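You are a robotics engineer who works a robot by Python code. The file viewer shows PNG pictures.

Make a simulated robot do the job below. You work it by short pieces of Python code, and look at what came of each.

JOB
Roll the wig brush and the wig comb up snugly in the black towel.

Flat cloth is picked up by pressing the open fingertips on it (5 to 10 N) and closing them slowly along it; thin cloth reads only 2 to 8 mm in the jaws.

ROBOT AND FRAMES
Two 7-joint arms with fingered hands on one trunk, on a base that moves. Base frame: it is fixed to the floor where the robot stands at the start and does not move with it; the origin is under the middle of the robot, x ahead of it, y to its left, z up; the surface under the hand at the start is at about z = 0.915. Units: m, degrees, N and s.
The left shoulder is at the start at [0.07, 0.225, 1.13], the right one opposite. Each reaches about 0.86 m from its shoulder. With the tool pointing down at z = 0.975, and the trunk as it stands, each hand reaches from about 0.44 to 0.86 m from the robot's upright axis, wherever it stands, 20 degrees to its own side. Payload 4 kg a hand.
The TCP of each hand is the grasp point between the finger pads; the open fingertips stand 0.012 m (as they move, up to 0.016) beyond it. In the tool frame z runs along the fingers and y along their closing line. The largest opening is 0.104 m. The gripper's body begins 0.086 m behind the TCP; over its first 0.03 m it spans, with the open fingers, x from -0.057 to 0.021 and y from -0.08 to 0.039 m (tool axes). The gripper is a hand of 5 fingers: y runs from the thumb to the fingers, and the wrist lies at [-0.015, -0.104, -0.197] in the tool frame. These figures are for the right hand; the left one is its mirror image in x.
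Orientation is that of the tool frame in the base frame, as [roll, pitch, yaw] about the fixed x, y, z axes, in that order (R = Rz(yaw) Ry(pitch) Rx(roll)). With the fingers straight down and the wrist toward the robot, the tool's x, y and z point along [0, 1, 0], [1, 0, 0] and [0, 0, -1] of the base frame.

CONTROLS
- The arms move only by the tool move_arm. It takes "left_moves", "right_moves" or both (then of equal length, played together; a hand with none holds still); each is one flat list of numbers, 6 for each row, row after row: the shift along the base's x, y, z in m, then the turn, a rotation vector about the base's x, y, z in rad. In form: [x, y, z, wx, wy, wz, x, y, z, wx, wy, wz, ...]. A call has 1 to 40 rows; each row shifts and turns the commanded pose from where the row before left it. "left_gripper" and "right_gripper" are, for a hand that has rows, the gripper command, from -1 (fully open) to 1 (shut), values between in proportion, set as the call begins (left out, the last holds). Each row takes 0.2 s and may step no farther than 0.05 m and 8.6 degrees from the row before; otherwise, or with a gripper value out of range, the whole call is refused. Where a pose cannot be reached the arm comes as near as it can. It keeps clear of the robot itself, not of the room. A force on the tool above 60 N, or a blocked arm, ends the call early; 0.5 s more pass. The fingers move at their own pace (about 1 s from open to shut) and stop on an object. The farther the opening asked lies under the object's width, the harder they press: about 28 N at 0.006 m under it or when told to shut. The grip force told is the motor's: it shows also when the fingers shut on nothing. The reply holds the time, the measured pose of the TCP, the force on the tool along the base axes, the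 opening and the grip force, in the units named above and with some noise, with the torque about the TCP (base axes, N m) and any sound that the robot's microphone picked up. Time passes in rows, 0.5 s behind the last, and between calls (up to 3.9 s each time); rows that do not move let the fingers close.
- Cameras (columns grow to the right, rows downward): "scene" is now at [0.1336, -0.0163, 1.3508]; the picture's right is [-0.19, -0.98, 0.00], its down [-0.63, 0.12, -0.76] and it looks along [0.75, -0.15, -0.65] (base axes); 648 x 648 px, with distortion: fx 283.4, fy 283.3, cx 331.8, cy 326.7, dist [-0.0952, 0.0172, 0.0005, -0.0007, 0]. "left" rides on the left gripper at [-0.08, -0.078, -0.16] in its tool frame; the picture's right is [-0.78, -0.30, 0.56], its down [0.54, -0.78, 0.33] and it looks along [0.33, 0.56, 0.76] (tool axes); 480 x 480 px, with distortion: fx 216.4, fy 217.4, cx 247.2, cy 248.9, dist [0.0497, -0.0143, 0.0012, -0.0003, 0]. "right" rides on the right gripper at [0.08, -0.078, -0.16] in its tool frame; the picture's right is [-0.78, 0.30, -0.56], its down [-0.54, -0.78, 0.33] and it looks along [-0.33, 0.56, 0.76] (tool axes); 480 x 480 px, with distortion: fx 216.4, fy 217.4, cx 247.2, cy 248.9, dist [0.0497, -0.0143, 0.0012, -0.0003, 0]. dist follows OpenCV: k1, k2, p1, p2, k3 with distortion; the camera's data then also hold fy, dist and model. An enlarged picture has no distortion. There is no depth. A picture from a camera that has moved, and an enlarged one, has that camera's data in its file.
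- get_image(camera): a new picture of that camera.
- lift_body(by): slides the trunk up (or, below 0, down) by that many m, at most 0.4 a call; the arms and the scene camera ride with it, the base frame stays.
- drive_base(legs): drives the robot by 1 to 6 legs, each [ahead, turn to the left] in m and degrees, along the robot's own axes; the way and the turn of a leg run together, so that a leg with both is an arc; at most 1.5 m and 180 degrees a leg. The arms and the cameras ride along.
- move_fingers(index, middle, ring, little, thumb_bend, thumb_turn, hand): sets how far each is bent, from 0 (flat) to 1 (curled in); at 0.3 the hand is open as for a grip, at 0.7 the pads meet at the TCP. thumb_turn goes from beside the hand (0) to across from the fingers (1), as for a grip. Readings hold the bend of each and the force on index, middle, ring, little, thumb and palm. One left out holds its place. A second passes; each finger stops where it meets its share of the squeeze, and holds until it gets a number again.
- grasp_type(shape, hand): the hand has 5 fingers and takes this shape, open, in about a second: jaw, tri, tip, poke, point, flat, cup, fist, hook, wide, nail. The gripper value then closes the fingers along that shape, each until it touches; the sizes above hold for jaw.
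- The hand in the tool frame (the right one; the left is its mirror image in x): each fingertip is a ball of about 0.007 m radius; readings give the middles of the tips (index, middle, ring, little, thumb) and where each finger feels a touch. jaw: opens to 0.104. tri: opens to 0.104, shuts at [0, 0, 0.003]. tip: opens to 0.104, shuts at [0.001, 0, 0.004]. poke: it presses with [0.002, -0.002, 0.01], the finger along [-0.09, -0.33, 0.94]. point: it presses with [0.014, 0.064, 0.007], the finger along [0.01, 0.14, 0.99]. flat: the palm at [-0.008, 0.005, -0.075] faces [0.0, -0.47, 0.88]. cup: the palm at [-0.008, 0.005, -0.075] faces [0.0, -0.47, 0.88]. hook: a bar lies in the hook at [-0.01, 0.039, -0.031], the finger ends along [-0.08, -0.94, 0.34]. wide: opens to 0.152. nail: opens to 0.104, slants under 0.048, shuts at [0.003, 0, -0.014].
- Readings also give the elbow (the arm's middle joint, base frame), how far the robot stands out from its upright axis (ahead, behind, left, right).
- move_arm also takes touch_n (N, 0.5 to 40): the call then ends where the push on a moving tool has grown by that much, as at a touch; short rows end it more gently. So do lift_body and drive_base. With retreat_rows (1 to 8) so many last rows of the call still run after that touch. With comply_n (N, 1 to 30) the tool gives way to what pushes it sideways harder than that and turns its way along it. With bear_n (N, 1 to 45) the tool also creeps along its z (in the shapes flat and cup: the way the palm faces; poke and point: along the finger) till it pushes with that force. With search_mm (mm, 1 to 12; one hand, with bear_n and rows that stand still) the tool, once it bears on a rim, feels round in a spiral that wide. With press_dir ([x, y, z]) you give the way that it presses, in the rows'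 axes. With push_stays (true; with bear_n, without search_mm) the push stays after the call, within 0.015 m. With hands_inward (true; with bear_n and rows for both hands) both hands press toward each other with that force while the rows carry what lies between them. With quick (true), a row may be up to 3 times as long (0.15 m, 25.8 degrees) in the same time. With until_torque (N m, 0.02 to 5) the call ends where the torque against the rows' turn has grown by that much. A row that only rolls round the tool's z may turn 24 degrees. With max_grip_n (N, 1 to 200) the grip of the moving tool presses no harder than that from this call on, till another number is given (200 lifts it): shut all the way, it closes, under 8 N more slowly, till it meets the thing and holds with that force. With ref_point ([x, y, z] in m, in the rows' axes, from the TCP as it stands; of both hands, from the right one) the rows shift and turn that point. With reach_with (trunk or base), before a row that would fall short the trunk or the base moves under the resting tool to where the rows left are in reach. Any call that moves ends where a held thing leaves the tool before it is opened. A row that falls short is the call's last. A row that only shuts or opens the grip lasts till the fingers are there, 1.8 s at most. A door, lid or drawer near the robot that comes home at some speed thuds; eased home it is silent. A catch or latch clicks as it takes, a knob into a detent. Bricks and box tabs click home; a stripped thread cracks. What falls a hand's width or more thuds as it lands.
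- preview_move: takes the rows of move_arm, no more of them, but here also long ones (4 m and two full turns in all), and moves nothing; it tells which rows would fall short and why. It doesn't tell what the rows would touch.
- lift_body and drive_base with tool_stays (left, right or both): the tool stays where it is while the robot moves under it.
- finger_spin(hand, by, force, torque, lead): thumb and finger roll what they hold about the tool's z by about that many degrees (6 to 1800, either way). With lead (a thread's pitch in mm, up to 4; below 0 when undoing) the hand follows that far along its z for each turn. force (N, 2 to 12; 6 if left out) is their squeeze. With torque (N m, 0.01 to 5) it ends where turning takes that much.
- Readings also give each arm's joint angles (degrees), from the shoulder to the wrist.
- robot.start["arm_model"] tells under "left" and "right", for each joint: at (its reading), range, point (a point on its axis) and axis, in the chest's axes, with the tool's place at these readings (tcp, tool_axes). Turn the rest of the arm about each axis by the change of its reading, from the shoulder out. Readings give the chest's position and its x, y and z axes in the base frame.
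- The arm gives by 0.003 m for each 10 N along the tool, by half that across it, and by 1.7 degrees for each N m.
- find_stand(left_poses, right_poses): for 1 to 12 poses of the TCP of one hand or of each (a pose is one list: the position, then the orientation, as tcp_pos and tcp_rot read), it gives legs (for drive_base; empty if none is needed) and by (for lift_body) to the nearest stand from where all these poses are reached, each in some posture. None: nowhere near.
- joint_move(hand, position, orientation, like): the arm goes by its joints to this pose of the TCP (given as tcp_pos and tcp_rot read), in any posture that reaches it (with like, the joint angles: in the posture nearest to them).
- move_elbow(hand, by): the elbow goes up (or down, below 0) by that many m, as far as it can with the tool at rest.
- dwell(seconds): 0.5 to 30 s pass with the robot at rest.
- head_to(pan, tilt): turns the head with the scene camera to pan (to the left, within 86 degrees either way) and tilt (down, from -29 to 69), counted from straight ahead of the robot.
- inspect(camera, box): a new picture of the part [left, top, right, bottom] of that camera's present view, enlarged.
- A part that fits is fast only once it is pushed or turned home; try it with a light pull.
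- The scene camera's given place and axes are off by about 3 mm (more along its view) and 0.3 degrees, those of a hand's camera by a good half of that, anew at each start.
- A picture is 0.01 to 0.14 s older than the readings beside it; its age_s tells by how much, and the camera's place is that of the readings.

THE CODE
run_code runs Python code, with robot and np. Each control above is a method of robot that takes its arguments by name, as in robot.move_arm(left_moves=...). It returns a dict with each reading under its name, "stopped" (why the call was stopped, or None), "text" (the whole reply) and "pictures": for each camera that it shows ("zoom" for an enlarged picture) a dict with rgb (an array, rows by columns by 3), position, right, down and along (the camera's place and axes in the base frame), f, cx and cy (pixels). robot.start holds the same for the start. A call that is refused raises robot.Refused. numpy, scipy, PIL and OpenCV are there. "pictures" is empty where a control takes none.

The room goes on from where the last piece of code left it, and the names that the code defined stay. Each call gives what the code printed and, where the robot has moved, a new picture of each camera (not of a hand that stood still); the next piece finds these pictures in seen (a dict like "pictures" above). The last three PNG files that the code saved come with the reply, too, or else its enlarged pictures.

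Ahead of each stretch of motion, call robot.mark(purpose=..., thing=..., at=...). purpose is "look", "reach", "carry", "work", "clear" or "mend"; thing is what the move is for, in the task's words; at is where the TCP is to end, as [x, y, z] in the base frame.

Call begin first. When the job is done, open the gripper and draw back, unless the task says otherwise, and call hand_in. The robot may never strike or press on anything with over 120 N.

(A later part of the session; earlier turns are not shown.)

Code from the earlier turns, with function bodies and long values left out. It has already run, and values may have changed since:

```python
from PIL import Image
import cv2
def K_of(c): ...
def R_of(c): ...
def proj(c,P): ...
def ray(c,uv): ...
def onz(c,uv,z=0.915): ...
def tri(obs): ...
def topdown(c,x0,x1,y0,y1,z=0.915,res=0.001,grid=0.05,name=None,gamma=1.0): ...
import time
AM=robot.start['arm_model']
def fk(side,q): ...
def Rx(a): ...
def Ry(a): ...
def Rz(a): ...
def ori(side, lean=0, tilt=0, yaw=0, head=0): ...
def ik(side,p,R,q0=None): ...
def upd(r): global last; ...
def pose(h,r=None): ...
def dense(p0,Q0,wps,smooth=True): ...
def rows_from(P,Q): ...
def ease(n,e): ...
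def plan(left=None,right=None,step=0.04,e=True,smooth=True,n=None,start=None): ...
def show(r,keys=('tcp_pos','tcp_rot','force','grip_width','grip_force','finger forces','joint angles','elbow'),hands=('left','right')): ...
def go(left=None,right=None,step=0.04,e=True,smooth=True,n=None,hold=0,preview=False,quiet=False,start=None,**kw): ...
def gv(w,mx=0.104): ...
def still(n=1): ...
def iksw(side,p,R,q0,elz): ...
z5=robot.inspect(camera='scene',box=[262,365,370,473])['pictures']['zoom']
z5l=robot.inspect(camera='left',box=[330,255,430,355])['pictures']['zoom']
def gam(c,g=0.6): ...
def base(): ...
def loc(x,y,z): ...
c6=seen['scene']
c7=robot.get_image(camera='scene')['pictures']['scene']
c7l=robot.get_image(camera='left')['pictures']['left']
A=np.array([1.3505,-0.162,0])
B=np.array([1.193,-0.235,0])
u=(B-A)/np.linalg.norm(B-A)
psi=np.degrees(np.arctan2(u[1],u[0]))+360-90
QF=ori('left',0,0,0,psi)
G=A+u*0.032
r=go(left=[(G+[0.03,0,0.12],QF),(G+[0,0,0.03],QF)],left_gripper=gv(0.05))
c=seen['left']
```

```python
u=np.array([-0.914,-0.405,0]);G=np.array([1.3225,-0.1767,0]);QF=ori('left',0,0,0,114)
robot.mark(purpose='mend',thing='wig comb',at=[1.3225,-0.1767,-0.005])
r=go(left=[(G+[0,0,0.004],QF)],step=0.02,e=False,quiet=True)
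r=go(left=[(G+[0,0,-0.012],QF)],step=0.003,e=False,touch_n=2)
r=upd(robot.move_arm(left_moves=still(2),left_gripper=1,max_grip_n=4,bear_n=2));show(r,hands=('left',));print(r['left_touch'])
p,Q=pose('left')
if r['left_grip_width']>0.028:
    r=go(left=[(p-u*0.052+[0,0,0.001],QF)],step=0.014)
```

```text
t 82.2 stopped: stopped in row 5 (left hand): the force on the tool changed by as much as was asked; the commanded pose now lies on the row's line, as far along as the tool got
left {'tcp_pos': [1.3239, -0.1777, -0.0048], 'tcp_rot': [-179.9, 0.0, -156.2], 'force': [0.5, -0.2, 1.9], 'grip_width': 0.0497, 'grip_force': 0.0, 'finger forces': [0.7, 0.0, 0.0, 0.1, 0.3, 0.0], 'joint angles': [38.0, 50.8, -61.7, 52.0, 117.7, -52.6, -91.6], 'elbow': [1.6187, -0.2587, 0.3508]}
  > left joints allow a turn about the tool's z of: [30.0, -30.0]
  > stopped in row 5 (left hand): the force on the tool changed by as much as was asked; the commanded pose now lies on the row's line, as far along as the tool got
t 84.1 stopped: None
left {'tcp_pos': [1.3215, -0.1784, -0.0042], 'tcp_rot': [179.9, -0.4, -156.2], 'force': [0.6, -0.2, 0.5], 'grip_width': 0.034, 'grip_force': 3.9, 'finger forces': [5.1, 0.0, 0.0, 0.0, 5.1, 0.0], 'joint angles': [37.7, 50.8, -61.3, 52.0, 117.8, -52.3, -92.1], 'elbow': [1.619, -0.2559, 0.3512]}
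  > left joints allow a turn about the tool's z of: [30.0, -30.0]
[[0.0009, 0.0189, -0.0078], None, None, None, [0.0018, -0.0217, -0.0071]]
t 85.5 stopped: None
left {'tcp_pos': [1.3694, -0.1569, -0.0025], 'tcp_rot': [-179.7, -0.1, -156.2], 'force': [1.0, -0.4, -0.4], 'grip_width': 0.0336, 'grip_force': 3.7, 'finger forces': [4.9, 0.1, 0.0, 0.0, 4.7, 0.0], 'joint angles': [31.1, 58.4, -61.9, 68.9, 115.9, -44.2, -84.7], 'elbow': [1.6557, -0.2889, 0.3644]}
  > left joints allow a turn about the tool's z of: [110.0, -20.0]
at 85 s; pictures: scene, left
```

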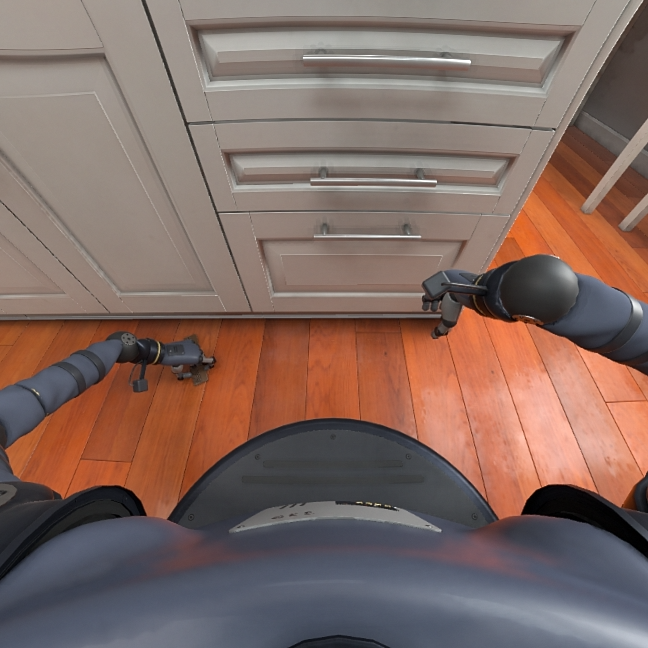

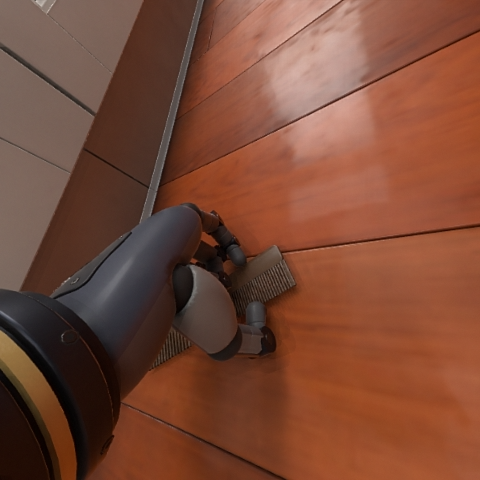

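```python
c=seen['left']
cs=[onz(c,uv,0.005) for uv in [(275,245),(296,285),(150,369)]];print(cs)
def feas(side,p,Q,seed):
    best=None
    for elz in (-0.25,-0.15,-0.05,0.05):
        q,e1,e2=iksw(side,p,Q,seed,elz)
        lo,hi=np.array(AM[side]['range']).T
        m=min((q-lo).min(),(hi-q).min())
        if e1<0.002 and e2<0.7 and (best is None or m>best[0]): best=(m,q)
    return best
seedR=[56,40,-58,110,-131,89,-106]
for chest in (1.15,1.22,1.29):
    for d,y,z,leans in ((0.37,-0.12,0.925,(-20,-10,0)),(0.42,-0.12,0.925,(-10,0)),(0.55,-0.07,0.945,(0,10,20,30)),(0.60,-0.07,0.945,(10,20,30)),(0.42,-0.07,0.99,(-80,-90,-100,-110)),(0.47,-0.07,0.99,(-70,-80,-90,-100))):
        out=[]
        for l in leans:
            b=feas('right',np.array([d,y,z-chest]),ori('right',l,12),seedR)
            out.append((l,None if b is None else int(b[0])))
        print(chest,d,out)
```

```text
[array([ 1.397, -0.123,  0.005]), array([ 1.414, -0.158,  0.005]), array([ 1.26 , -0.226,  0.005])]
1.15 0.37 [(-20, 6), (-10, None), (0, None)]
1.15 0.42 [(-10, 9), (0, 3)]
1.15 0.55 [(0, 31), (10, 25), (20, 8), (30, None)]
1.15 0.6 [(10, 28), (20, 10), (30, None)]
1.15 0.42 [(-80, 18), (-90, 13), (-100, 7), (-110, None)]
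1.15 0.47 [(-70, 18), (-80, 12), (-90, 5), (-100, None)]
1.22 0.37 [(-20, 9), (-10, 3), (0, None)]
1.22 0.42 [(-10, 12), (0, 6)]
1.22 0.55 [(0, 27), (10, 13), (20, None), (30, None)]
1.22 0.6 [(10, 17), (20, 1), (30, None)]
1.22 0.42 [(-80, 18), (-90, 8), (-100, 3), (-110, 1)]
1.22 0.47 [(-70, 22), (-80, 6), (-90, 1), (-100, None)]
1.29 0.37 [(-20, 14), (-10, 9), (0, None)]
1.29 0.42 [(-10, 17), (0, 1)]
1.29 0.55 [(0, 20), (10, 2), (20, None), (30, None)]
1.29 0.6 [(10, 7), (20, None), (30, None)]
1.29 0.42 [(-80, 23), (-90, 17), (-100, 5), (-110, None)]
1.29 0.47 [(-70, 23), (-80, 17), (-90, 1), (-100, None)]
at 85 s; pictures: none, as the robot has not moved
```

```python
robot.mark(purpose='mend',thing='wig comb',at=[1.326,-0.176,-0.005])
r=upd(robot.move_arm(left_moves=still(1),left_gripper=gv(0.05)))
r=go(left=[((1.326,-0.1757,-0.003),QF)],step=0.02,quiet=True)
r=upd(robot.move_arm(left_moves=still(2),bear_n=3));show(r,hands=('left',))
r=upd(robot.move_arm(left_moves=still(2),left_gripper=1,max_grip_n=3.5,bear_n=3));show(r,hands=('left',));print(r['left_touch'])
cg=robot.get_image(camera='left')['pictures']['left'];Image.fromarray(cg['rgb']).save('a.png')
if r['left_grip_width']>0.028:
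    p,Q=pose('left');b,h=base()
    robot.mark(purpose='carry',thing='wig comb',at=[1.06,0.135,0.96])
    rows=[0,0,0.008,0,0,0]*3
    st={'left':(p+[0,0,0.024],Q)}
    more=plan(left=[((1.37,-0.14,0.14),ori('left',0,0,-50,h)),(loc(0.43,0.08,0.37),ori('left',0,0,0,h))],step=0.04,start=st)['left']
    r=upd(robot.move_arm(left_moves=rows+[float(v) for v in more.ravel()]));show(r,hands=('left',));print(r['left_touch'])
```

```text
t 88.6 stopped: None
left {'tcp_pos': [1.325, -0.1728, -0.0062], 'tcp_rot': [-179.9, 0.1, -155.8], 'force': [1.1, 0.6, 2.9], 'grip_width': 0.0501, 'grip_force': 0.1, 'finger forces': [1.8, 0.0, 0.0, 0.1, 1.0, 0.0], 'joint angles': [36.6, 51.2, -59.8, 53.8, 115.9, -52.0, -89.9], 'elbow': [1.6195, -0.2601, 0.352]}
  > left joints allow a turn about the tool's z of: [40.0, -30.0]
t 89.5 stopped: None
left {'tcp_pos': [1.3263, -0.1744, -0.0058], 'tcp_rot': [-179.8, 0.1, -155.7], 'force': [0.1, -1.0, 0.8], 'grip_width': 0.0372, 'grip_force': 3.6, 'finger forces': [1.1, 0.0, 0.1, 0.0, 1.1, 0.1], 'joint angles': [36.5, 51.1, -59.9, 53.7, 115.9, -51.9, -89.9], 'elbow': [1.6207, -0.2622, 0.3496]}
  > left joints allow a turn about the tool's z of: [40.0, -30.0]
[[-0.0015, 0.0199, -0.0102], None, None, None, [0.0008, -0.0217, -0.0073]]
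t 93.5 stopped: None
left {'tcp_pos': [1.417, 0.1417, 0.3718], 'tcp_rot': [179.8, -0.2, -92.4], 'force': [0.3, -0.6, 0.4], 'grip_width': 0.0348, 'grip_force': 3.6, 'finger forces': [3.2, 0.0, 0.0, 0.1, 3.1, 0.1], 'joint angles': [80.2, 32.8, -69.4, 133.1, 55.3, -109.0, 87.0], 'elbow': [1.4816, -0.1716, 0.4772]}
  > left joints allow a turn about the tool's z of: [250.0, -120.0]
[[0.0033, 0.0201, -0.0076], None, None, None, [0.0018, -0.0198, -0.0069]]
at 94 s; pictures: scene, left, a.png
```

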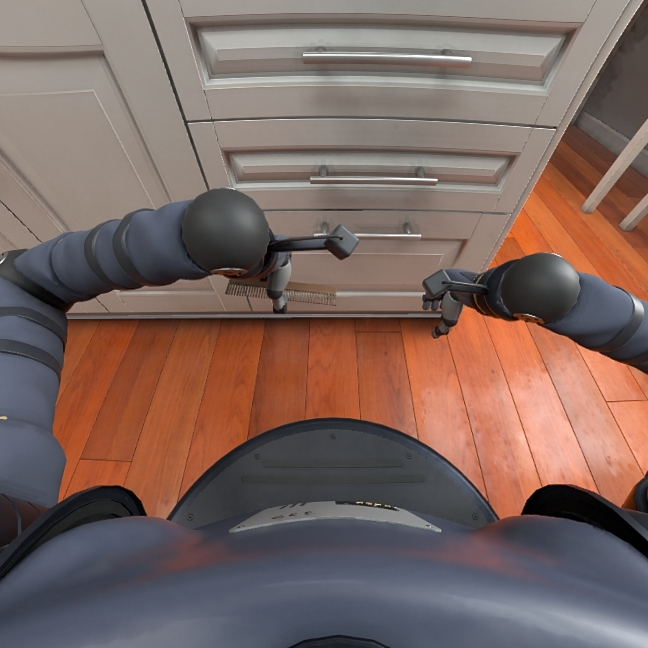

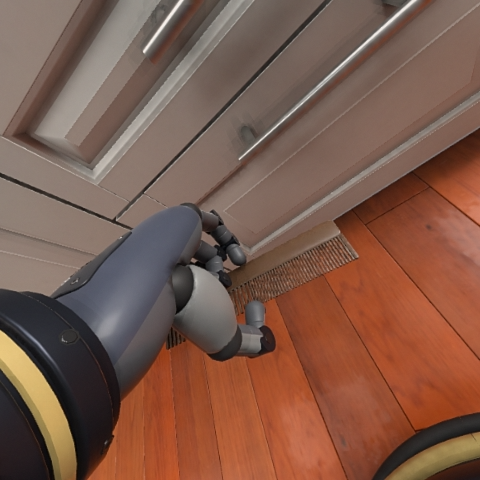

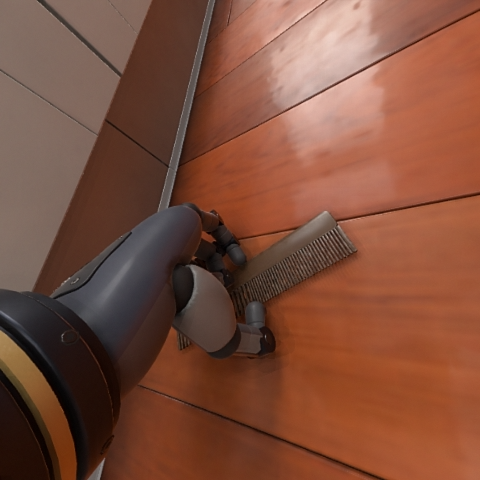

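```python
robot.mark(purpose='carry',thing='wig comb',at=[1.06,0.135,0.96])
r=upd(robot.lift_body(by=0.4));print(r['stopped'],r['time_s'],r['left_grip_width'])
if not r['stopped']:
    r=upd(robot.lift_body(by=0.29));print(r['stopped'],r['time_s'],r['left_grip_width'],r['stands out'],r['right_tcp_pos'],r['left_elbow'],r['right_elbow'])
if not r['stopped']:
    r=upd(robot.drive_base(legs=[[0.245,0]]));show(r);print(r['robot x, y, heading'],r['chest position'])
```

```text
None 99.0 0.0348
None 103.3 0.0339 [0.495, 0.27, 0.461, 0.574] [1.4385, 0.3984, 1.0068] [1.4825, -0.1769, 1.1641] [1.6461, 0.7124, 1.1189]
t 105.2 stopped: None
left {'tcp_pos': [1.1786, 0.1487, 1.0622], 'tcp_rot': [179.5, 0.0, -92.2], 'force': [-0.6, -0.2, -0.7], 'grip_width': 0.0339, 'grip_force': 3.5, 'finger forces': [3.3, 0.1, 0.0, 0.1, 3.3, 0.1], 'joint angles': [80.0, 33.1, -69.5, 133.3, 55.1, -108.8, 87.0], 'elbow': [1.2415, -0.1651, 1.1685]}
right {'tcp_pos': [1.1979, 0.4073, 1.0086], 'tcp_rot': [179.7, -6.0, -91.9], 'force': [0.2, -0.6, 0.4], 'grip_width': 0.0439, 'grip_force': 0.1, 'finger forces': [0.0, 0.0, 0.1, 0.1, 0.0, 0.1], 'joint angles': [56.3, 59.8, -55.5, 142.1, -131.2, 89.7, -106.5], 'elbow': [1.4047, 0.72, 1.1201]}
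[1.6141, 0.2107, 178.0] [1.6118, 0.2099, 1.2115]
at 105 s; pictures: scene, right, left
```

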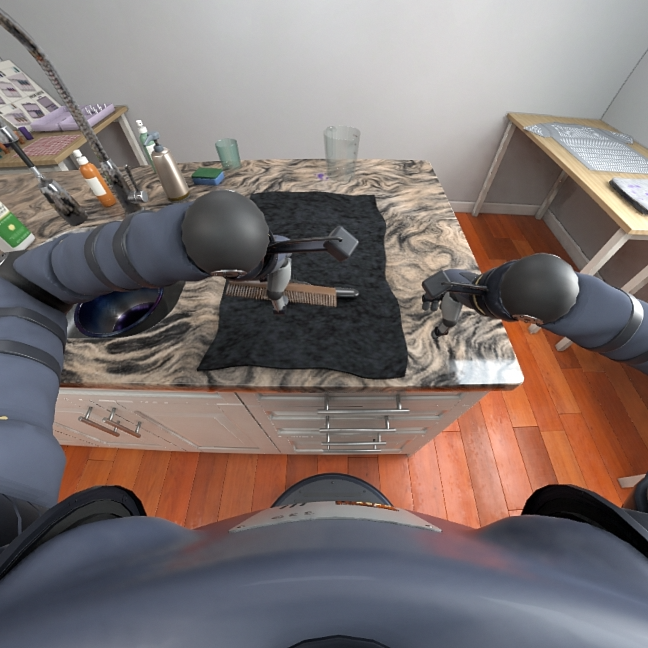

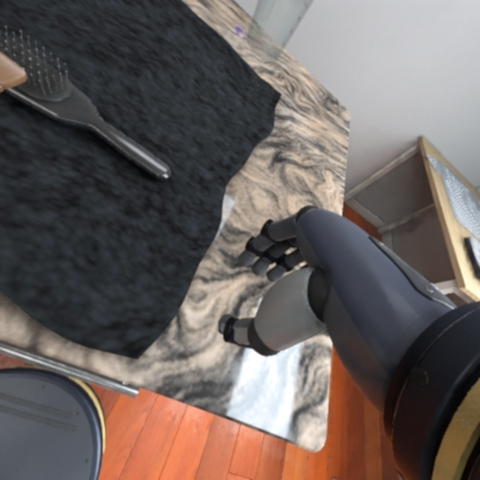

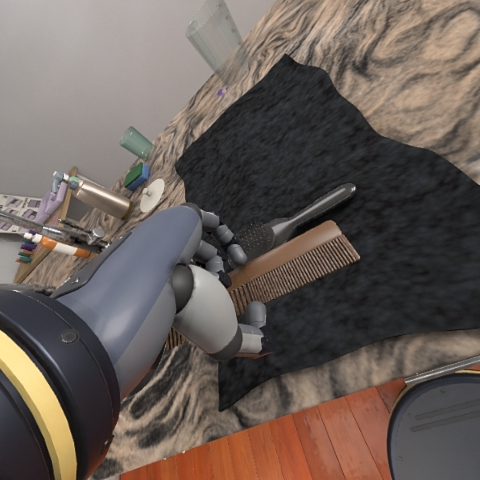

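```python
c8=seen['scene'];c8l=seen['left'];c8r=seen['right']
za=robot.inspect(camera='right',box=[0,10,190,200])['pictures']['zoom']
zb=robot.inspect(camera='left',box=[200,150,380,330])['pictures']['zoom']
Image.fromarray(np.hstack([cv2.resize(gam(za),None,fx=1.5,fy=1.5,interpolation=cv2.INTER_CUBIC),cv2.resize(gam(zb),None,fx=1.5,fy=1.5,interpolation=cv2.INTER_CUBIC)])).save('a.png')
def tdl(c,x0,x1,y0,y1,z=0.918,res=0.001,grid=0.05,name=None,gamma=0.6):
    # top-down map seen from the far side: up = -x, right = +y
    xs=np.arange(x0,x1,res);ys=np.arange(y0,y1,res)
    X,Y=np.meshgrid(xs,ys,indexing='ij')
    u=proj(c,np.stack([X.ravel(),Y.ravel(),np.full(X.size,z)],1)).astype(np.float32)
    im=cv2.remap(np.ascontiguousarray(c['rgb']),u[:,0].reshape(X.shape),u[:,1].reshape(X.shape),cv2.INTER_CUBIC)
    im=(255*(im/255.)**gamma).astype(np.uint8);ov=im.copy()
    gx=np.arange(np.ceil(x0/grid)*grid,x1,grid);gy=np.arange(np.ceil(y0/grid)*grid,y1,grid)
    for x in gx: k=int(round((x-x0)/res));cv2.line(ov,(0,k),(im.shape[1],k),(0,255,255),1)
    for y in gy: k=int(round((y-y0)/res));cv2.line(ov,(k,0),(k,im.shape[0]),(0,255,255),1)
    im=cv2.addWeighted(im,0.75,ov,0.25,0)
    for x in gx: cv2.putText(im,'%.2f'%x,(2,int(round((x-x0)/res))-2),0,0.4,(255,255,0),1)
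    for y in gy: cv2.putText(im,'%.2f'%y,(int(round((y-y0)/res))+1,12),0,0.4,(255,255,0),1)
    if name: Image.fromarray(im).save(name)
    return im
tdl(c6,0.95,1.32,-0.08,0.44,z=0.928,res=0.0006,name='td1.png');
tdl(c8r,0.95,1.32,-0.08,0.44,z=0.928,res=0.0006,name='td2.png');
```

```text
at 105 s; pictures: a.png, td1.png, td2.png
```

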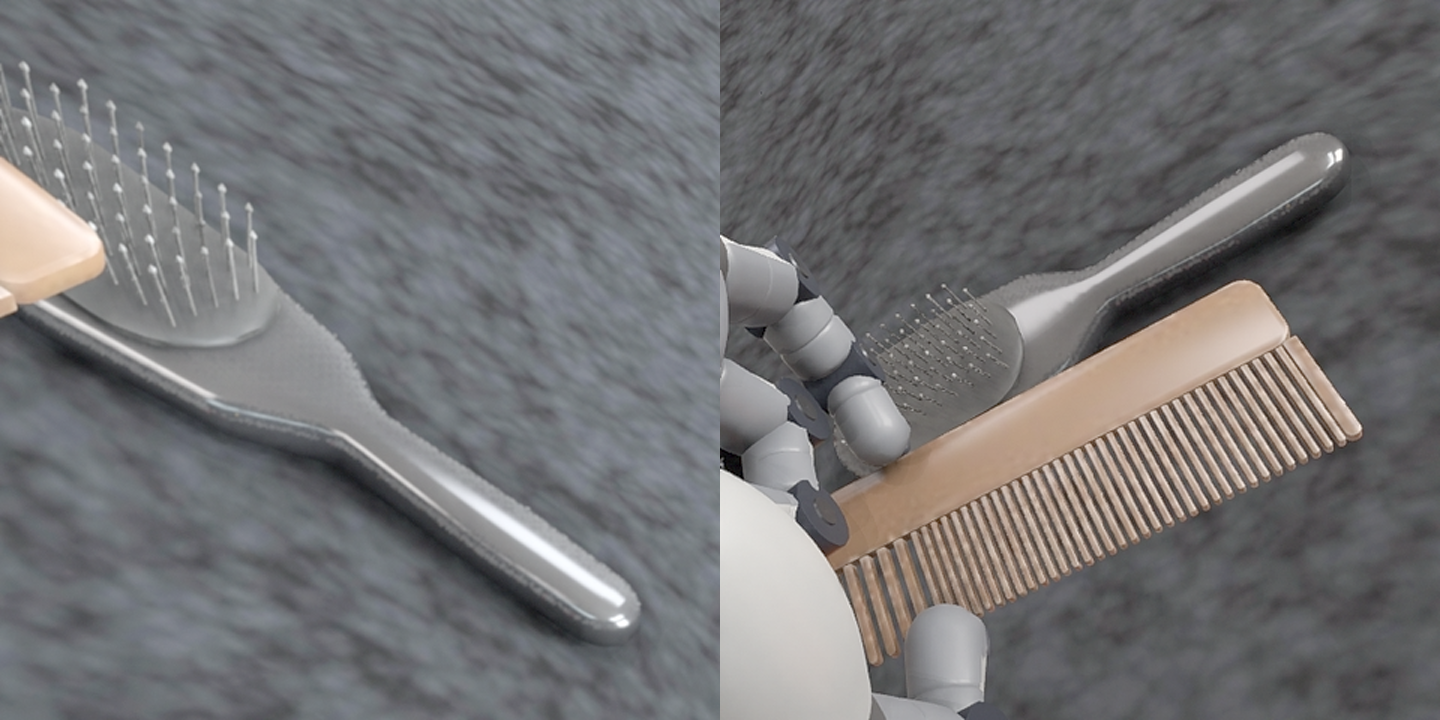

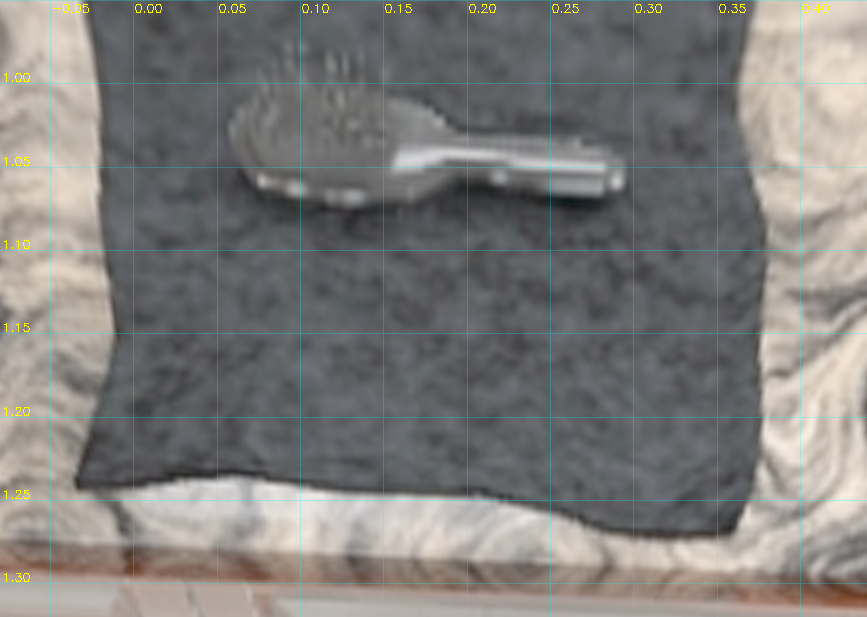

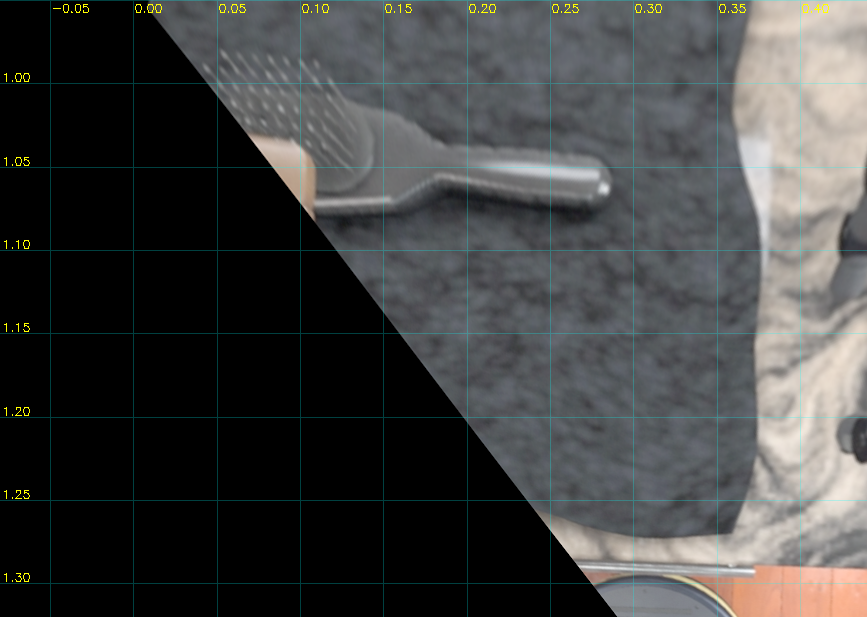

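```python
f=lambda a,b:tri([(za,(a[0]/1.5,a[1]/1.5)),(zb,((b[0]-720)/1.5,b[1]/1.5))])
print('handle end',f((634,620),(1342,160)))
print('neck near',f((335,432),(1103,303)))
print('pin far last',f((248,207),(965,287)))
print('pin far 2nd last',f((222,187),(944,285)))
print('pin near last',f((153,268),(970,370)))
print('comb corner',f((100,250),(1245,283)))
p,Q=pose('left')
for uv in [(1245,283),(1360,432),(875,662)]:
    for z in (0.009,0.004):
        P=onz(zb,((uv[0]-720)/1.5,uv[1]/1.5),p[2]+z);print(z,P,Q.T@(P-p))
print(onz(c8,(336,287),p[2]+0.004),onz(c8,(336,306),p[2]+0.004),onz(c8,(226,293),p[2]+0.015))
print(tri([(c8,(336,306)),(zb,((1360-720)/1.5,432/1.5))]),tri([(c8,(225,293)),(c8l,(167,347))]))
```

```text
handle end (array([1.075, 0.289, 0.942]), [0.0024148410015613054, 0.002414841001561643])
neck near (array([1.076, 0.197, 0.952]), [0.0011131541150902154, 0.0011131541150900814])
pin far last (array([1.056, 0.164, 0.985]), [0.000801451053299167, 0.0008014510532991227])
pin far 2nd last (array([1.053, 0.157, 0.986]), [0.001506172263854703, 0.0015061722638549189])
pin near last (array([1.069, 0.144, 0.96 ]), [0.0007854827237668872, 0.0007854827237669482])
comb corner (array([1.168, 0.233, 1.063]), [0.001127563050369847, 0.0011275630503697707])
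0.009 [1.171 0.233 1.071] [-0.084  0.011 -0.009]
0.004 [1.168 0.233 1.066] [-0.084  0.014 -0.004]
0.009 [1.206 0.232 1.071] [-0.085 -0.024 -0.009]
0.004 [1.204 0.233 1.066] [-0.085 -0.022 -0.004]
0.009 [1.195 0.133 1.071] [ 0.015 -0.017 -0.009]
0.004 [1.193 0.13  1.066] [ 0.018 -0.015 -0.004]
[1.167 0.236 1.066] [1.208 0.234 1.066] [1.182 0.059 1.077]
(array([1.201, 0.234, 1.058]), [0.0005006357868248943, 0.000500635786824985]) (array([1.189, 0.06 , 1.083]), [0.0008457943258073504, 0.000845794325807632])
at 105 s; pictures: none, as the robot has not moved
```

```python
QC=ori('left',0,6,0,176.4)
robot.mark(purpose='carry',thing='wig comb',at=[1.044,0.122,0.955])
r=go(left=[((1.06,0.125,1.02),QC),((1.044,0.122,0.978),QC)],step=0.03)
r=go(left=[((1.044,0.122,0.948),QC)],step=0.004,e=False,touch_n=1.5)
za=robot.inspect(camera='right',box=[0,0,150,150])['pictures']['zoom'];Image.fromarray(gam(za)).save('a.png')
```

```text
t 107.1 stopped: None
left {'tcp_pos': [1.0409, 0.1212, 0.9792], 'tcp_rot': [-179.5, 5.8, -93.7], 'force': [-0.4, 0.4, -0.1], 'grip_width': 0.0339, 'grip_force': 4.0, 'finger forces': [3.2, 0.0, 0.0, 0.0, 3.2, 0.0], 'joint angles': [70.4, 40.1, -72.6, 109.6, 46.4, -78.6, 67.3], 'elbow': [1.2745, -0.1989, 1.1307]}
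  > left joints allow a turn about the tool's z of: [210.0, -120.0]
t 109.2 stopped: stopped in row 8 (left hand): the force on the tool changed by as much as was asked; the commanded pose now lies on the row's line, as far along as the tool got
left {'tcp_pos': [1.044, 0.1235, 0.9546], 'tcp_rot': [179.9, 6.1, -93.7], 'force': [0.4, 0.3, 1.1], 'grip_width': 0.0339, 'grip_force': 3.2, 'finger forces': [3.6, 0.0, 0.0, 0.0, 3.6, 0.0], 'joint angles': [67.3, 40.2, -73.5, 109.8, 42.7, -76.2, 68.6], 'elbow': [1.2764, -0.199, 1.118]}
  > left joints allow a turn about the tool's z of: [210.0, -120.0]
  > stopped in row 8 (left hand): the force on the tool changed by as much as was asked; the commanded pose now lies on the row's line, as far along as the tool got
at 109 s; pictures: scene, left, a.png
```

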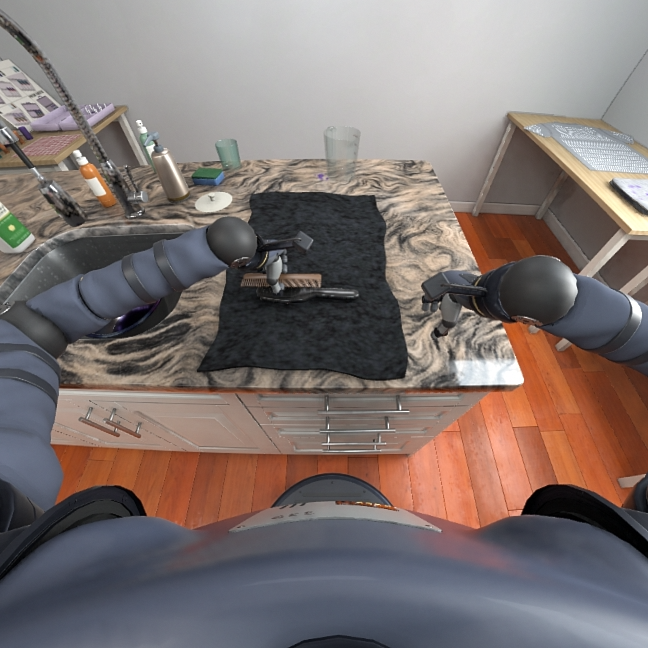

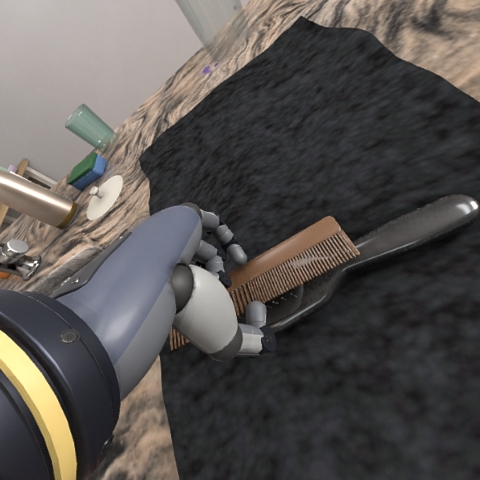

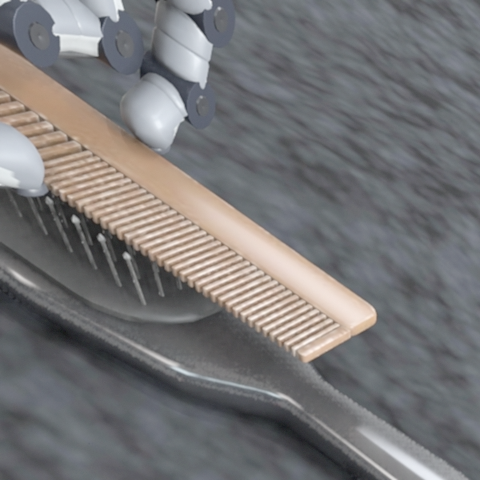

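```python
robot.mark(purpose='clear',thing='wig comb',at=[1.08,0.11,1.0])
r=upd(robot.move_arm(left_moves=still(2),left_gripper=gv(0.055)))
r=go(left=[((1.046,0.122,0.985),QC),((1.10,0.095,1.005),QC)],step=0.03)
H=176.0
for t in (4,8):
  for xr in (1.225,1.205):
    print(t,xr)
    go(left=[((1.195,0.055,0.93),ori('left',1,t,0,H))],right=[((xr,0.285,0.93),ori('right',1,t,0,H))],preview=True)
za=robot.inspect(camera='scene',box=[190,220,420,450])['pictures']['zoom'];Image.fromarray(gam(za)).save('a.png')
tdl(za,0.95,1.32,-0.08,0.44,z=0.92,res=0.0006,name='td1.png');
```

```text
t 112.4 stopped: None
left {'tcp_pos': [1.0999, 0.0941, 1.0045], 'tcp_rot': [179.8, 6.3, -93.2], 'force': [-0.1, 0.0, 0.5], 'grip_width': 0.0553, 'grip_force': 0.0, 'finger forces': [0.1, 0.1, 0.0, 0.0, 0.1, 0.1], 'joint angles': [69.2, 48.2, -68.7, 123.9, 48.3, -83.9, 71.4], 'elbow': [1.3019, -0.237, 1.1387]}
  > left joints allow a turn about the tool's z of: [230.0, -130.0]
4 1.225
5 rows every row is in reach
left fingertips at the last pose, as now bent (base frame): [[1.161, 0.057, 0.939], [1.2, 0.044, 0.978], [1.202, 0.026, 0.984], [1.202, 0.015, 0.99], [1.231, 0.052, 0.94]]
right fingertips at the last pose, as now bent (base frame): [[1.195, 0.28, 0.926], [1.196, 0.297, 0.925], [1.197, 0.313, 0.928], [1.196, 0.33, 0.939], [1.255, 0.282, 0.926]]
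4 1.205
5 rows every row is in reach
left fingertips at the last pose, as now bent (base frame): [[1.161, 0.057, 0.939], [1.2, 0.044, 0.978], [1.202, 0.026, 0.984], [1.202, 0.015, 0.99], [1.231, 0.052, 0.94]]
right fingertips at the last pose, as now bent (base frame): [[1.175, 0.28, 0.926], [1.176, 0.297, 0.925], [1.177, 0.313, 0.928], [1.176, 0.33, 0.939], [1.235, 0.282, 0.926]]
8 1.225
5 rows every row is in reach
left fingertips at the last pose, as now bent (base frame): [[1.161, 0.057, 0.939], [1.2, 0.04, 0.977], [1.202, 0.023, 0.981], [1.202, 0.011, 0.987], [1.231, 0.051, 0.94]]
right fingertips at the last pose, as now bent (base frame): [[1.195, 0.28, 0.927], [1.196, 0.297, 0.924], [1.197, 0.313, 0.926], [1.196, 0.331, 0.936], [1.255, 0.282, 0.926]]
8 1.205
5 rows every row is in reach
left fingertips at the last pose, as now bent (base frame): [[1.161, 0.057, 0.939], [1.2, 0.04, 0.977], [1.202, 0.023, 0.981], [1.202, 0.011, 0.987], [1.231, 0.051, 0.94]]
right fingertips at the last pose, as now bent (base frame): [[1.175, 0.28, 0.927], [1.176, 0.297, 0.924], [1.177, 0.313, 0.926], [1.176, 0.331, 0.936], [1.235, 0.282, 0.926]]
at 112 s; pictures: scene, left, a.png, td1.png
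```

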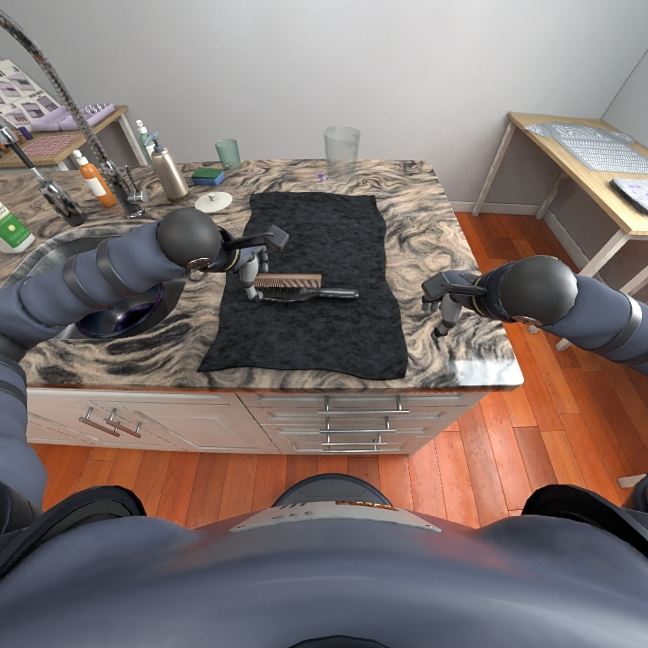

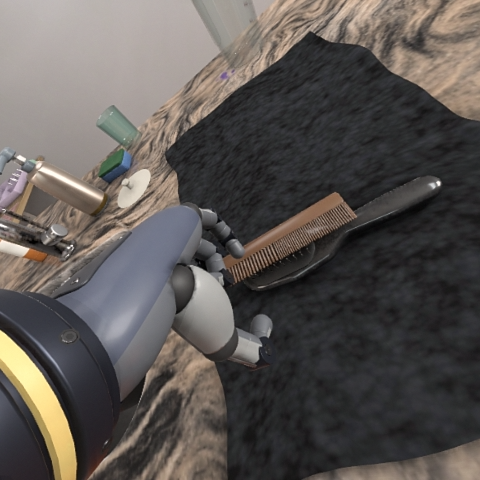

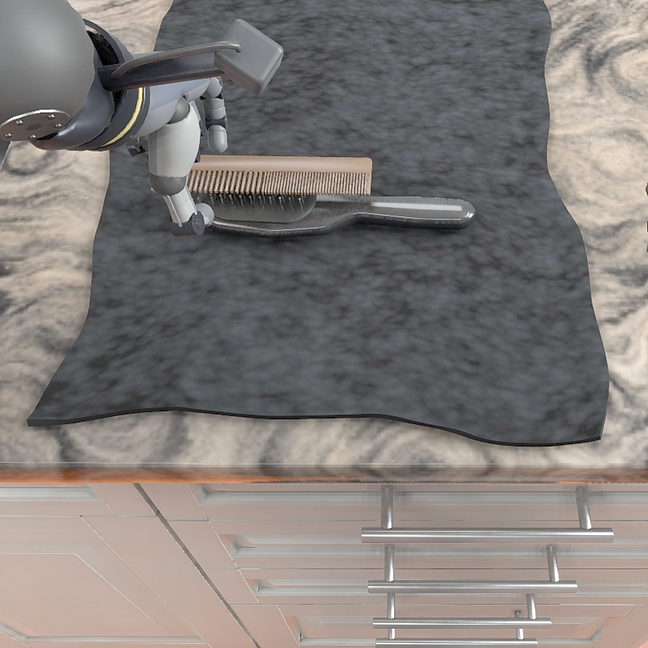

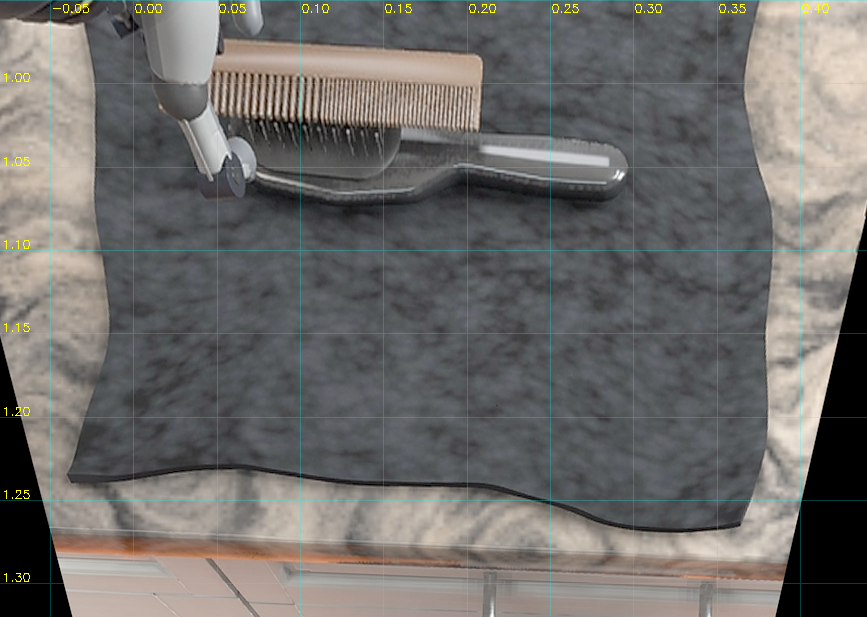

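```python
H=175.0
QLp=ori('left',1.5,5,0,H);QRp=ori('right',1.5,5,0,H)
robot.mark(purpose='reach',thing='black towel',at=[1.187,0.058,0.932])
upd(robot.grasp_type(shape='jaw',hand='left'))
r=go(left=[((1.17,0.065,0.985),QLp),((1.187,0.058,0.938),QLp)],right=[((1.212,0.30,0.975),QRp),((1.215,0.283,0.938),QRp)],step=0.03,left_gripper=gv(0.056),right_gripper=gv(0.056))
t=time.time()
r=upd(robot.move_arm(left_moves=still(4),right_moves=still(4),bear_n=7));show(r);print(time.time()-t)
print(r['left_touch'],r['right_touch'])
```

```text
t 115.5 stopped: None
left {'tcp_pos': [1.189, 0.0559, 0.9384], 'tcp_rot': [178.4, 4.9, -95.1], 'force': [0.1, 0.8, -0.6], 'grip_width': 0.0556, 'grip_force': 0.0, 'finger forces': [0.0, 0.1, 0.1, 0.1, 0.1, 0.0], 'joint angles': [57.6, 61.3, -75.9, 141.0, 32.6, -78.6, 79.0], 'elbow': [1.3681, -0.2854, 1.1265]}
right {'tcp_pos': [1.2141, 0.2814, 0.936], 'tcp_rot': [178.5, -5.0, -95.1], 'force': [1.1, 0.1, 0.2], 'grip_width': 0.0545, 'grip_force': 0.0, 'finger forces': [0.0, 0.1, 0.0, 0.0, 0.0, 0.0], 'joint angles': [68.0, 32.7, -89.5, 136.7, -149.8, 100.2, -78.3], 'elbow': [1.2869, 0.6109, 1.106]}
  > left joints allow a turn about the tool's z of: [250.0, -80.0]
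  > right joints allow a turn about the tool's z of: [280.0, -70.0]
t 116.7 stopped: None
left {'tcp_pos': [1.1901, 0.0592, 0.9292], 'tcp_rot': [178.3, 4.9, -95.3], 'force': [-1.3, -0.7, 3.3], 'grip_width': 0.0556, 'grip_force': 0.0, 'finger forces': [0.0, 0.1, 0.0, 0.1, 0.1, 0.0], 'joint angles': [56.3, 60.9, -76.6, 140.3, 30.7, -77.8, 79.3], 'elbow': [1.3734, -0.2822, 1.119]}
right {'tcp_pos': [1.2144, 0.2809, 0.9292], 'tcp_rot': [178.5, -5.0, -95.1], 'force': [0.0, -0.2, 5.4], 'grip_width': 0.0559, 'grip_force': 0.1, 'finger forces': [0.0, 0.0, 0.1, 0.0, 0.0, 0.1], 'joint angles': [67.4, 32.8, -90.3, 136.0, -151.0, 99.4, -78.2], 'elbow': [1.2899, 0.6114, 1.1039]}
  > left joints allow a turn about the tool's z of: [250.0, -80.0]
  > right joints allow a turn about the tool's z of: [280.0, -80.0]
6.74349308013916
Traceback (most recent call last):
  File "code40", line 9, in <module>
    print(r['left_touch'],r['right_touch'])
          ~^^^^^^^^^^^^^^
KeyError: 'left_touch'
at 117 s; pictures: scene, right, left
```

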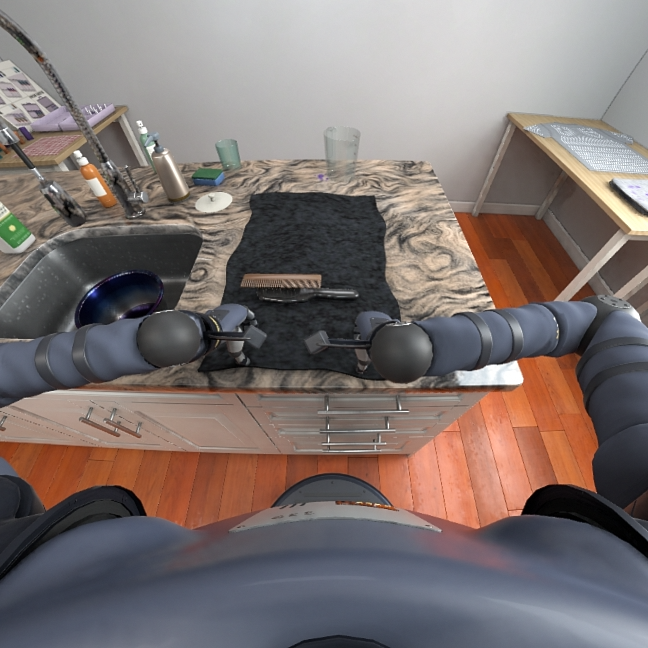

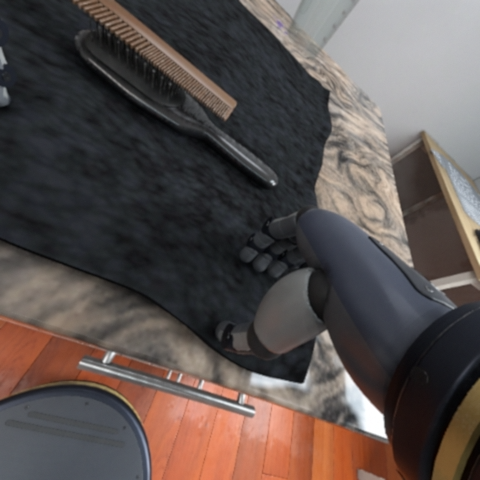

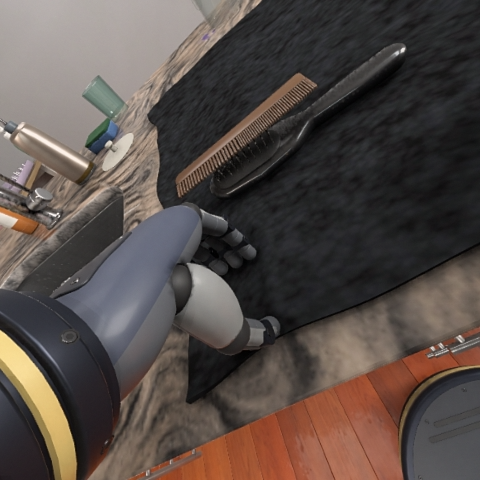

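```python
robot.mark(purpose='reach',thing='black towel',at=[1.18,0.059,0.929])
r=upd(robot.move_arm(left_moves=still(2),right_moves=still(2),bear_n=7));print(r['left_force'],r['right_force'],r['left_tcp_pos'],r['right_tcp_pos'])
fw=[-0.003,0.0003,0,0,0,0]*5+still(2)
r=upd(robot.move_arm(left_moves=fw,right_moves=fw,left_gripper=1,right_gripper=1,max_grip_n=7.5,bear_n=7));show(r);print(r['left_fingertips'],r['right_fingertips'])
def hz(name='a.png',g=0.55,box=(150,170,350,370)):
    a=robot.inspect(camera='left',box=list(box))['pictures']['zoom'];b=robot.inspect(camera='right',box=list(box))['pictures']['zoom']
    Image.fromarray(np.hstack([gam(a,g),gam(b,g)])).save(name);return a,b
hz();
```

```text
[-1.0, -0.6, 7.4] [-0.1, 1.2, 6.8] [1.1896, 0.0595, 0.9295] [1.2147, 0.281, 0.9289]
t 119.5 stopped: None
left {'tcp_pos': [1.1731, 0.0603, 0.9289], 'tcp_rot': [178.3, 4.9, -95.2], 'force': [-1.0, -0.4, 7.2], 'grip_width': 0.0114, 'grip_force': 0.0, 'finger forces': [0.0, 0.0, 0.0, 0.0, 0.1, 0.0], 'joint angles': [57.0, 59.5, -75.9, 137.4, 32.0, -77.1, 77.8], 'elbow': [1.366, -0.2803, 1.1193]}
right {'tcp_pos': [1.1993, 0.2814, 0.9309], 'tcp_rot': [178.5, -5.0, -95.0], 'force': [0.0, 0.2, 7.8], 'grip_width': 0.0168, 'grip_force': 0.1, 'finger forces': [0.1, 0.0, 0.1, 0.0, 0.1, 0.1], 'joint angles': [68.1, 33.3, -89.7, 133.7, -150.1, 97.0, -79.8], 'elbow': [1.2896, 0.6146, 1.1071]}
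  > left joints allow a turn about the tool's z of: [240.0, -90.0]
  > right joints allow a turn about the tool's z of: [280.0, -70.0]
[[-0.0056, 0.0103, 0.0047], [0.0107, 0.0121, 0.0045], [0.0273, 0.0104, -0.0003], [0.0427, 0.0091, -0.0123], [0.0002, -0.0179, 0.003]] [[0.0059, 0.0113, 0.0038], [-0.0106, 0.0127, 0.0036], [-0.0276, 0.0123, 0.0007], [-0.0436, 0.0111, -0.0117], [0.0001, -0.0207, 0.0027]]
at 121 s; pictures: scene, right, left, a.png
```

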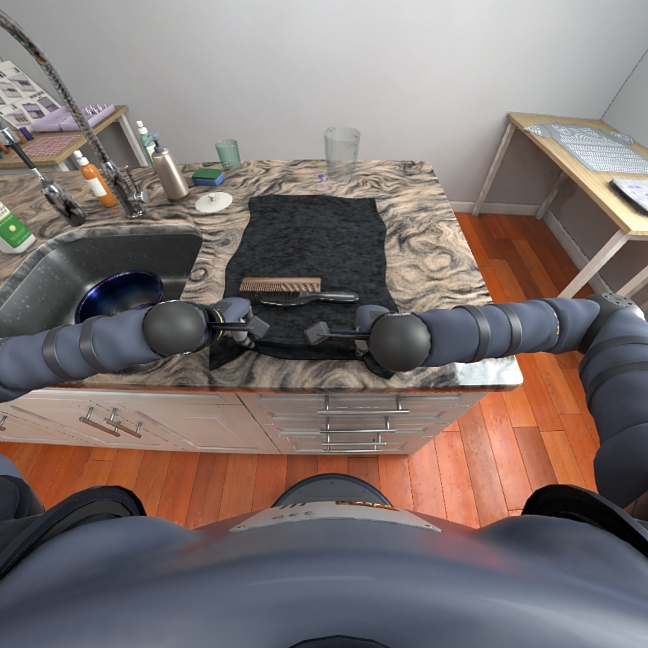

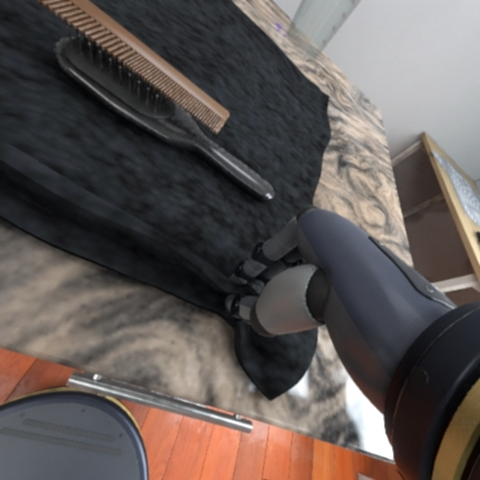

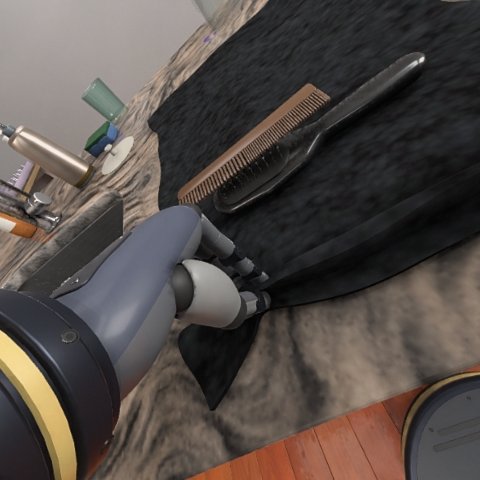

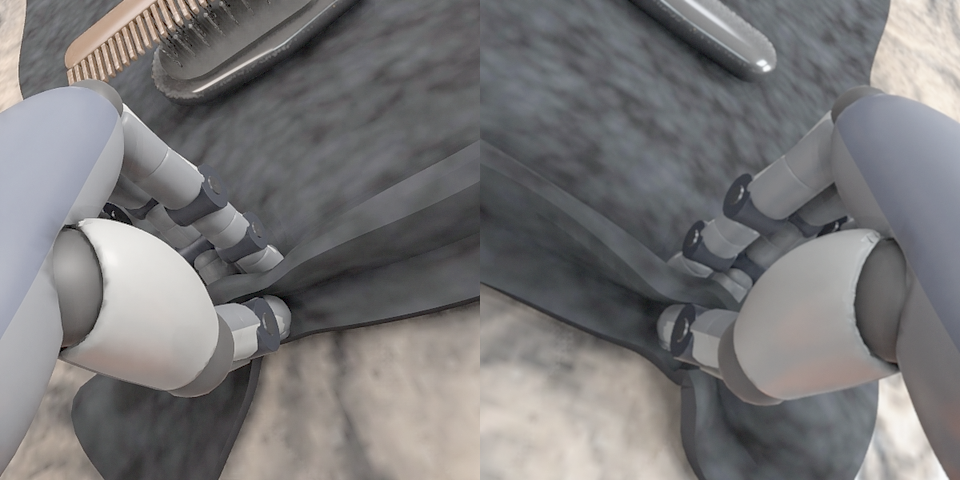

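```python
robot.mark(purpose='work',thing='black towel',at=[1.07,0.065,1.0])
r=upd(robot.move_arm(left_moves=still(1),right_moves=still(1),left_gripper=1,right_gripper=1,max_grip_n=20));show(r)
def O(side,lean,tilt=5,h=None): return ori(side,lean,tilt,0,H if h is None else h)
r=go(left=[((1.162,0.061,0.955),O('left',-3)),((1.125,0.063,0.99),O('left',-15)),((1.075,0.066,1.0),O('left',-28))],
     right=[((1.187,0.281,0.957),O('right',-3)),((1.147,0.283,0.992),O('right',-15)),((1.09,0.287,1.002),O('right',-28))],step=0.02)
def sz(name='b.png',box=(200,190,430,420),g=0.55):
    z=robot.inspect(camera='scene',box=list(box))['pictures']['zoom'];Image.fromarray(gam(z,g)).save(name);return z
hz(box=(60,100,400,440));sz();
```

```text
t 121.4 stopped: None
left {'tcp_pos': [1.1735, 0.0605, 0.929], 'tcp_rot': [178.2, 4.9, -95.1], 'force': [1.1, -0.1, 5.7], 'grip_width': 0.0001, 'grip_force': 19.6, 'finger forces': [0.0, 0.1, 0.1, 0.1, 0.0, 0.0], 'joint angles': [57.0, 59.5, -75.9, 137.5, 31.9, -77.1, 77.9], 'elbow': [1.366, -0.2803, 1.1193]}
right {'tcp_pos': [1.1994, 0.2812, 0.9308], 'tcp_rot': [178.4, -5.0, -94.8], 'force': [0.9, 0.4, 6.7], 'grip_width': 0.0, 'grip_force': 20.3, 'finger forces': [0.0, 0.0, 0.0, 0.0, 0.0, 0.1], 'joint angles': [68.1, 33.3, -89.7, 133.7, -150.3, 97.0, -79.8], 'elbow': [1.2896, 0.6146, 1.1071]}
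  > left joints allow a turn about the tool's z of: [240.0, -90.0]
  > right joints allow a turn about the tool's z of: [280.0, -70.0]
t 123.8 stopped: None
left {'tcp_pos': [1.0735, 0.0665, 0.9985], 'tcp_rot': [-151.7, 4.3, -92.5], 'force': [-0.3, 1.6, 0.3], 'grip_width': 0.0001, 'grip_force': 20.2, 'finger forces': [0.1, 0.0, 0.1, 0.0, 0.1, 0.1], 'joint angles': [75.3, 39.8, -68.2, 94.9, 75.3, -94.1, 51.1], 'elbow': [1.2652, -0.1983, 1.1544]}
right {'tcp_pos': [1.0908, 0.2877, 0.9975], 'tcp_rot': [-152.1, -4.4, -97.4], 'force': [0.4, 0.2, 0.2], 'grip_width': 0.0, 'grip_force': 20.3, 'finger forces': [0.0, 0.0, 0.1, 0.0, 0.1, 0.1], 'joint angles': [79.0, 26.5, -74.0, 93.1, -106.4, 94.1, -111.2], 'elbow': [1.2544, 0.5789, 1.16]}
  > left joints allow a turn about the tool's z of: [110.0, -110.0]
  > right joints allow a turn about the tool's z of: [100.0, -50.0]
at 126 s; pictures: scene, right, left, a.png, b.png
```

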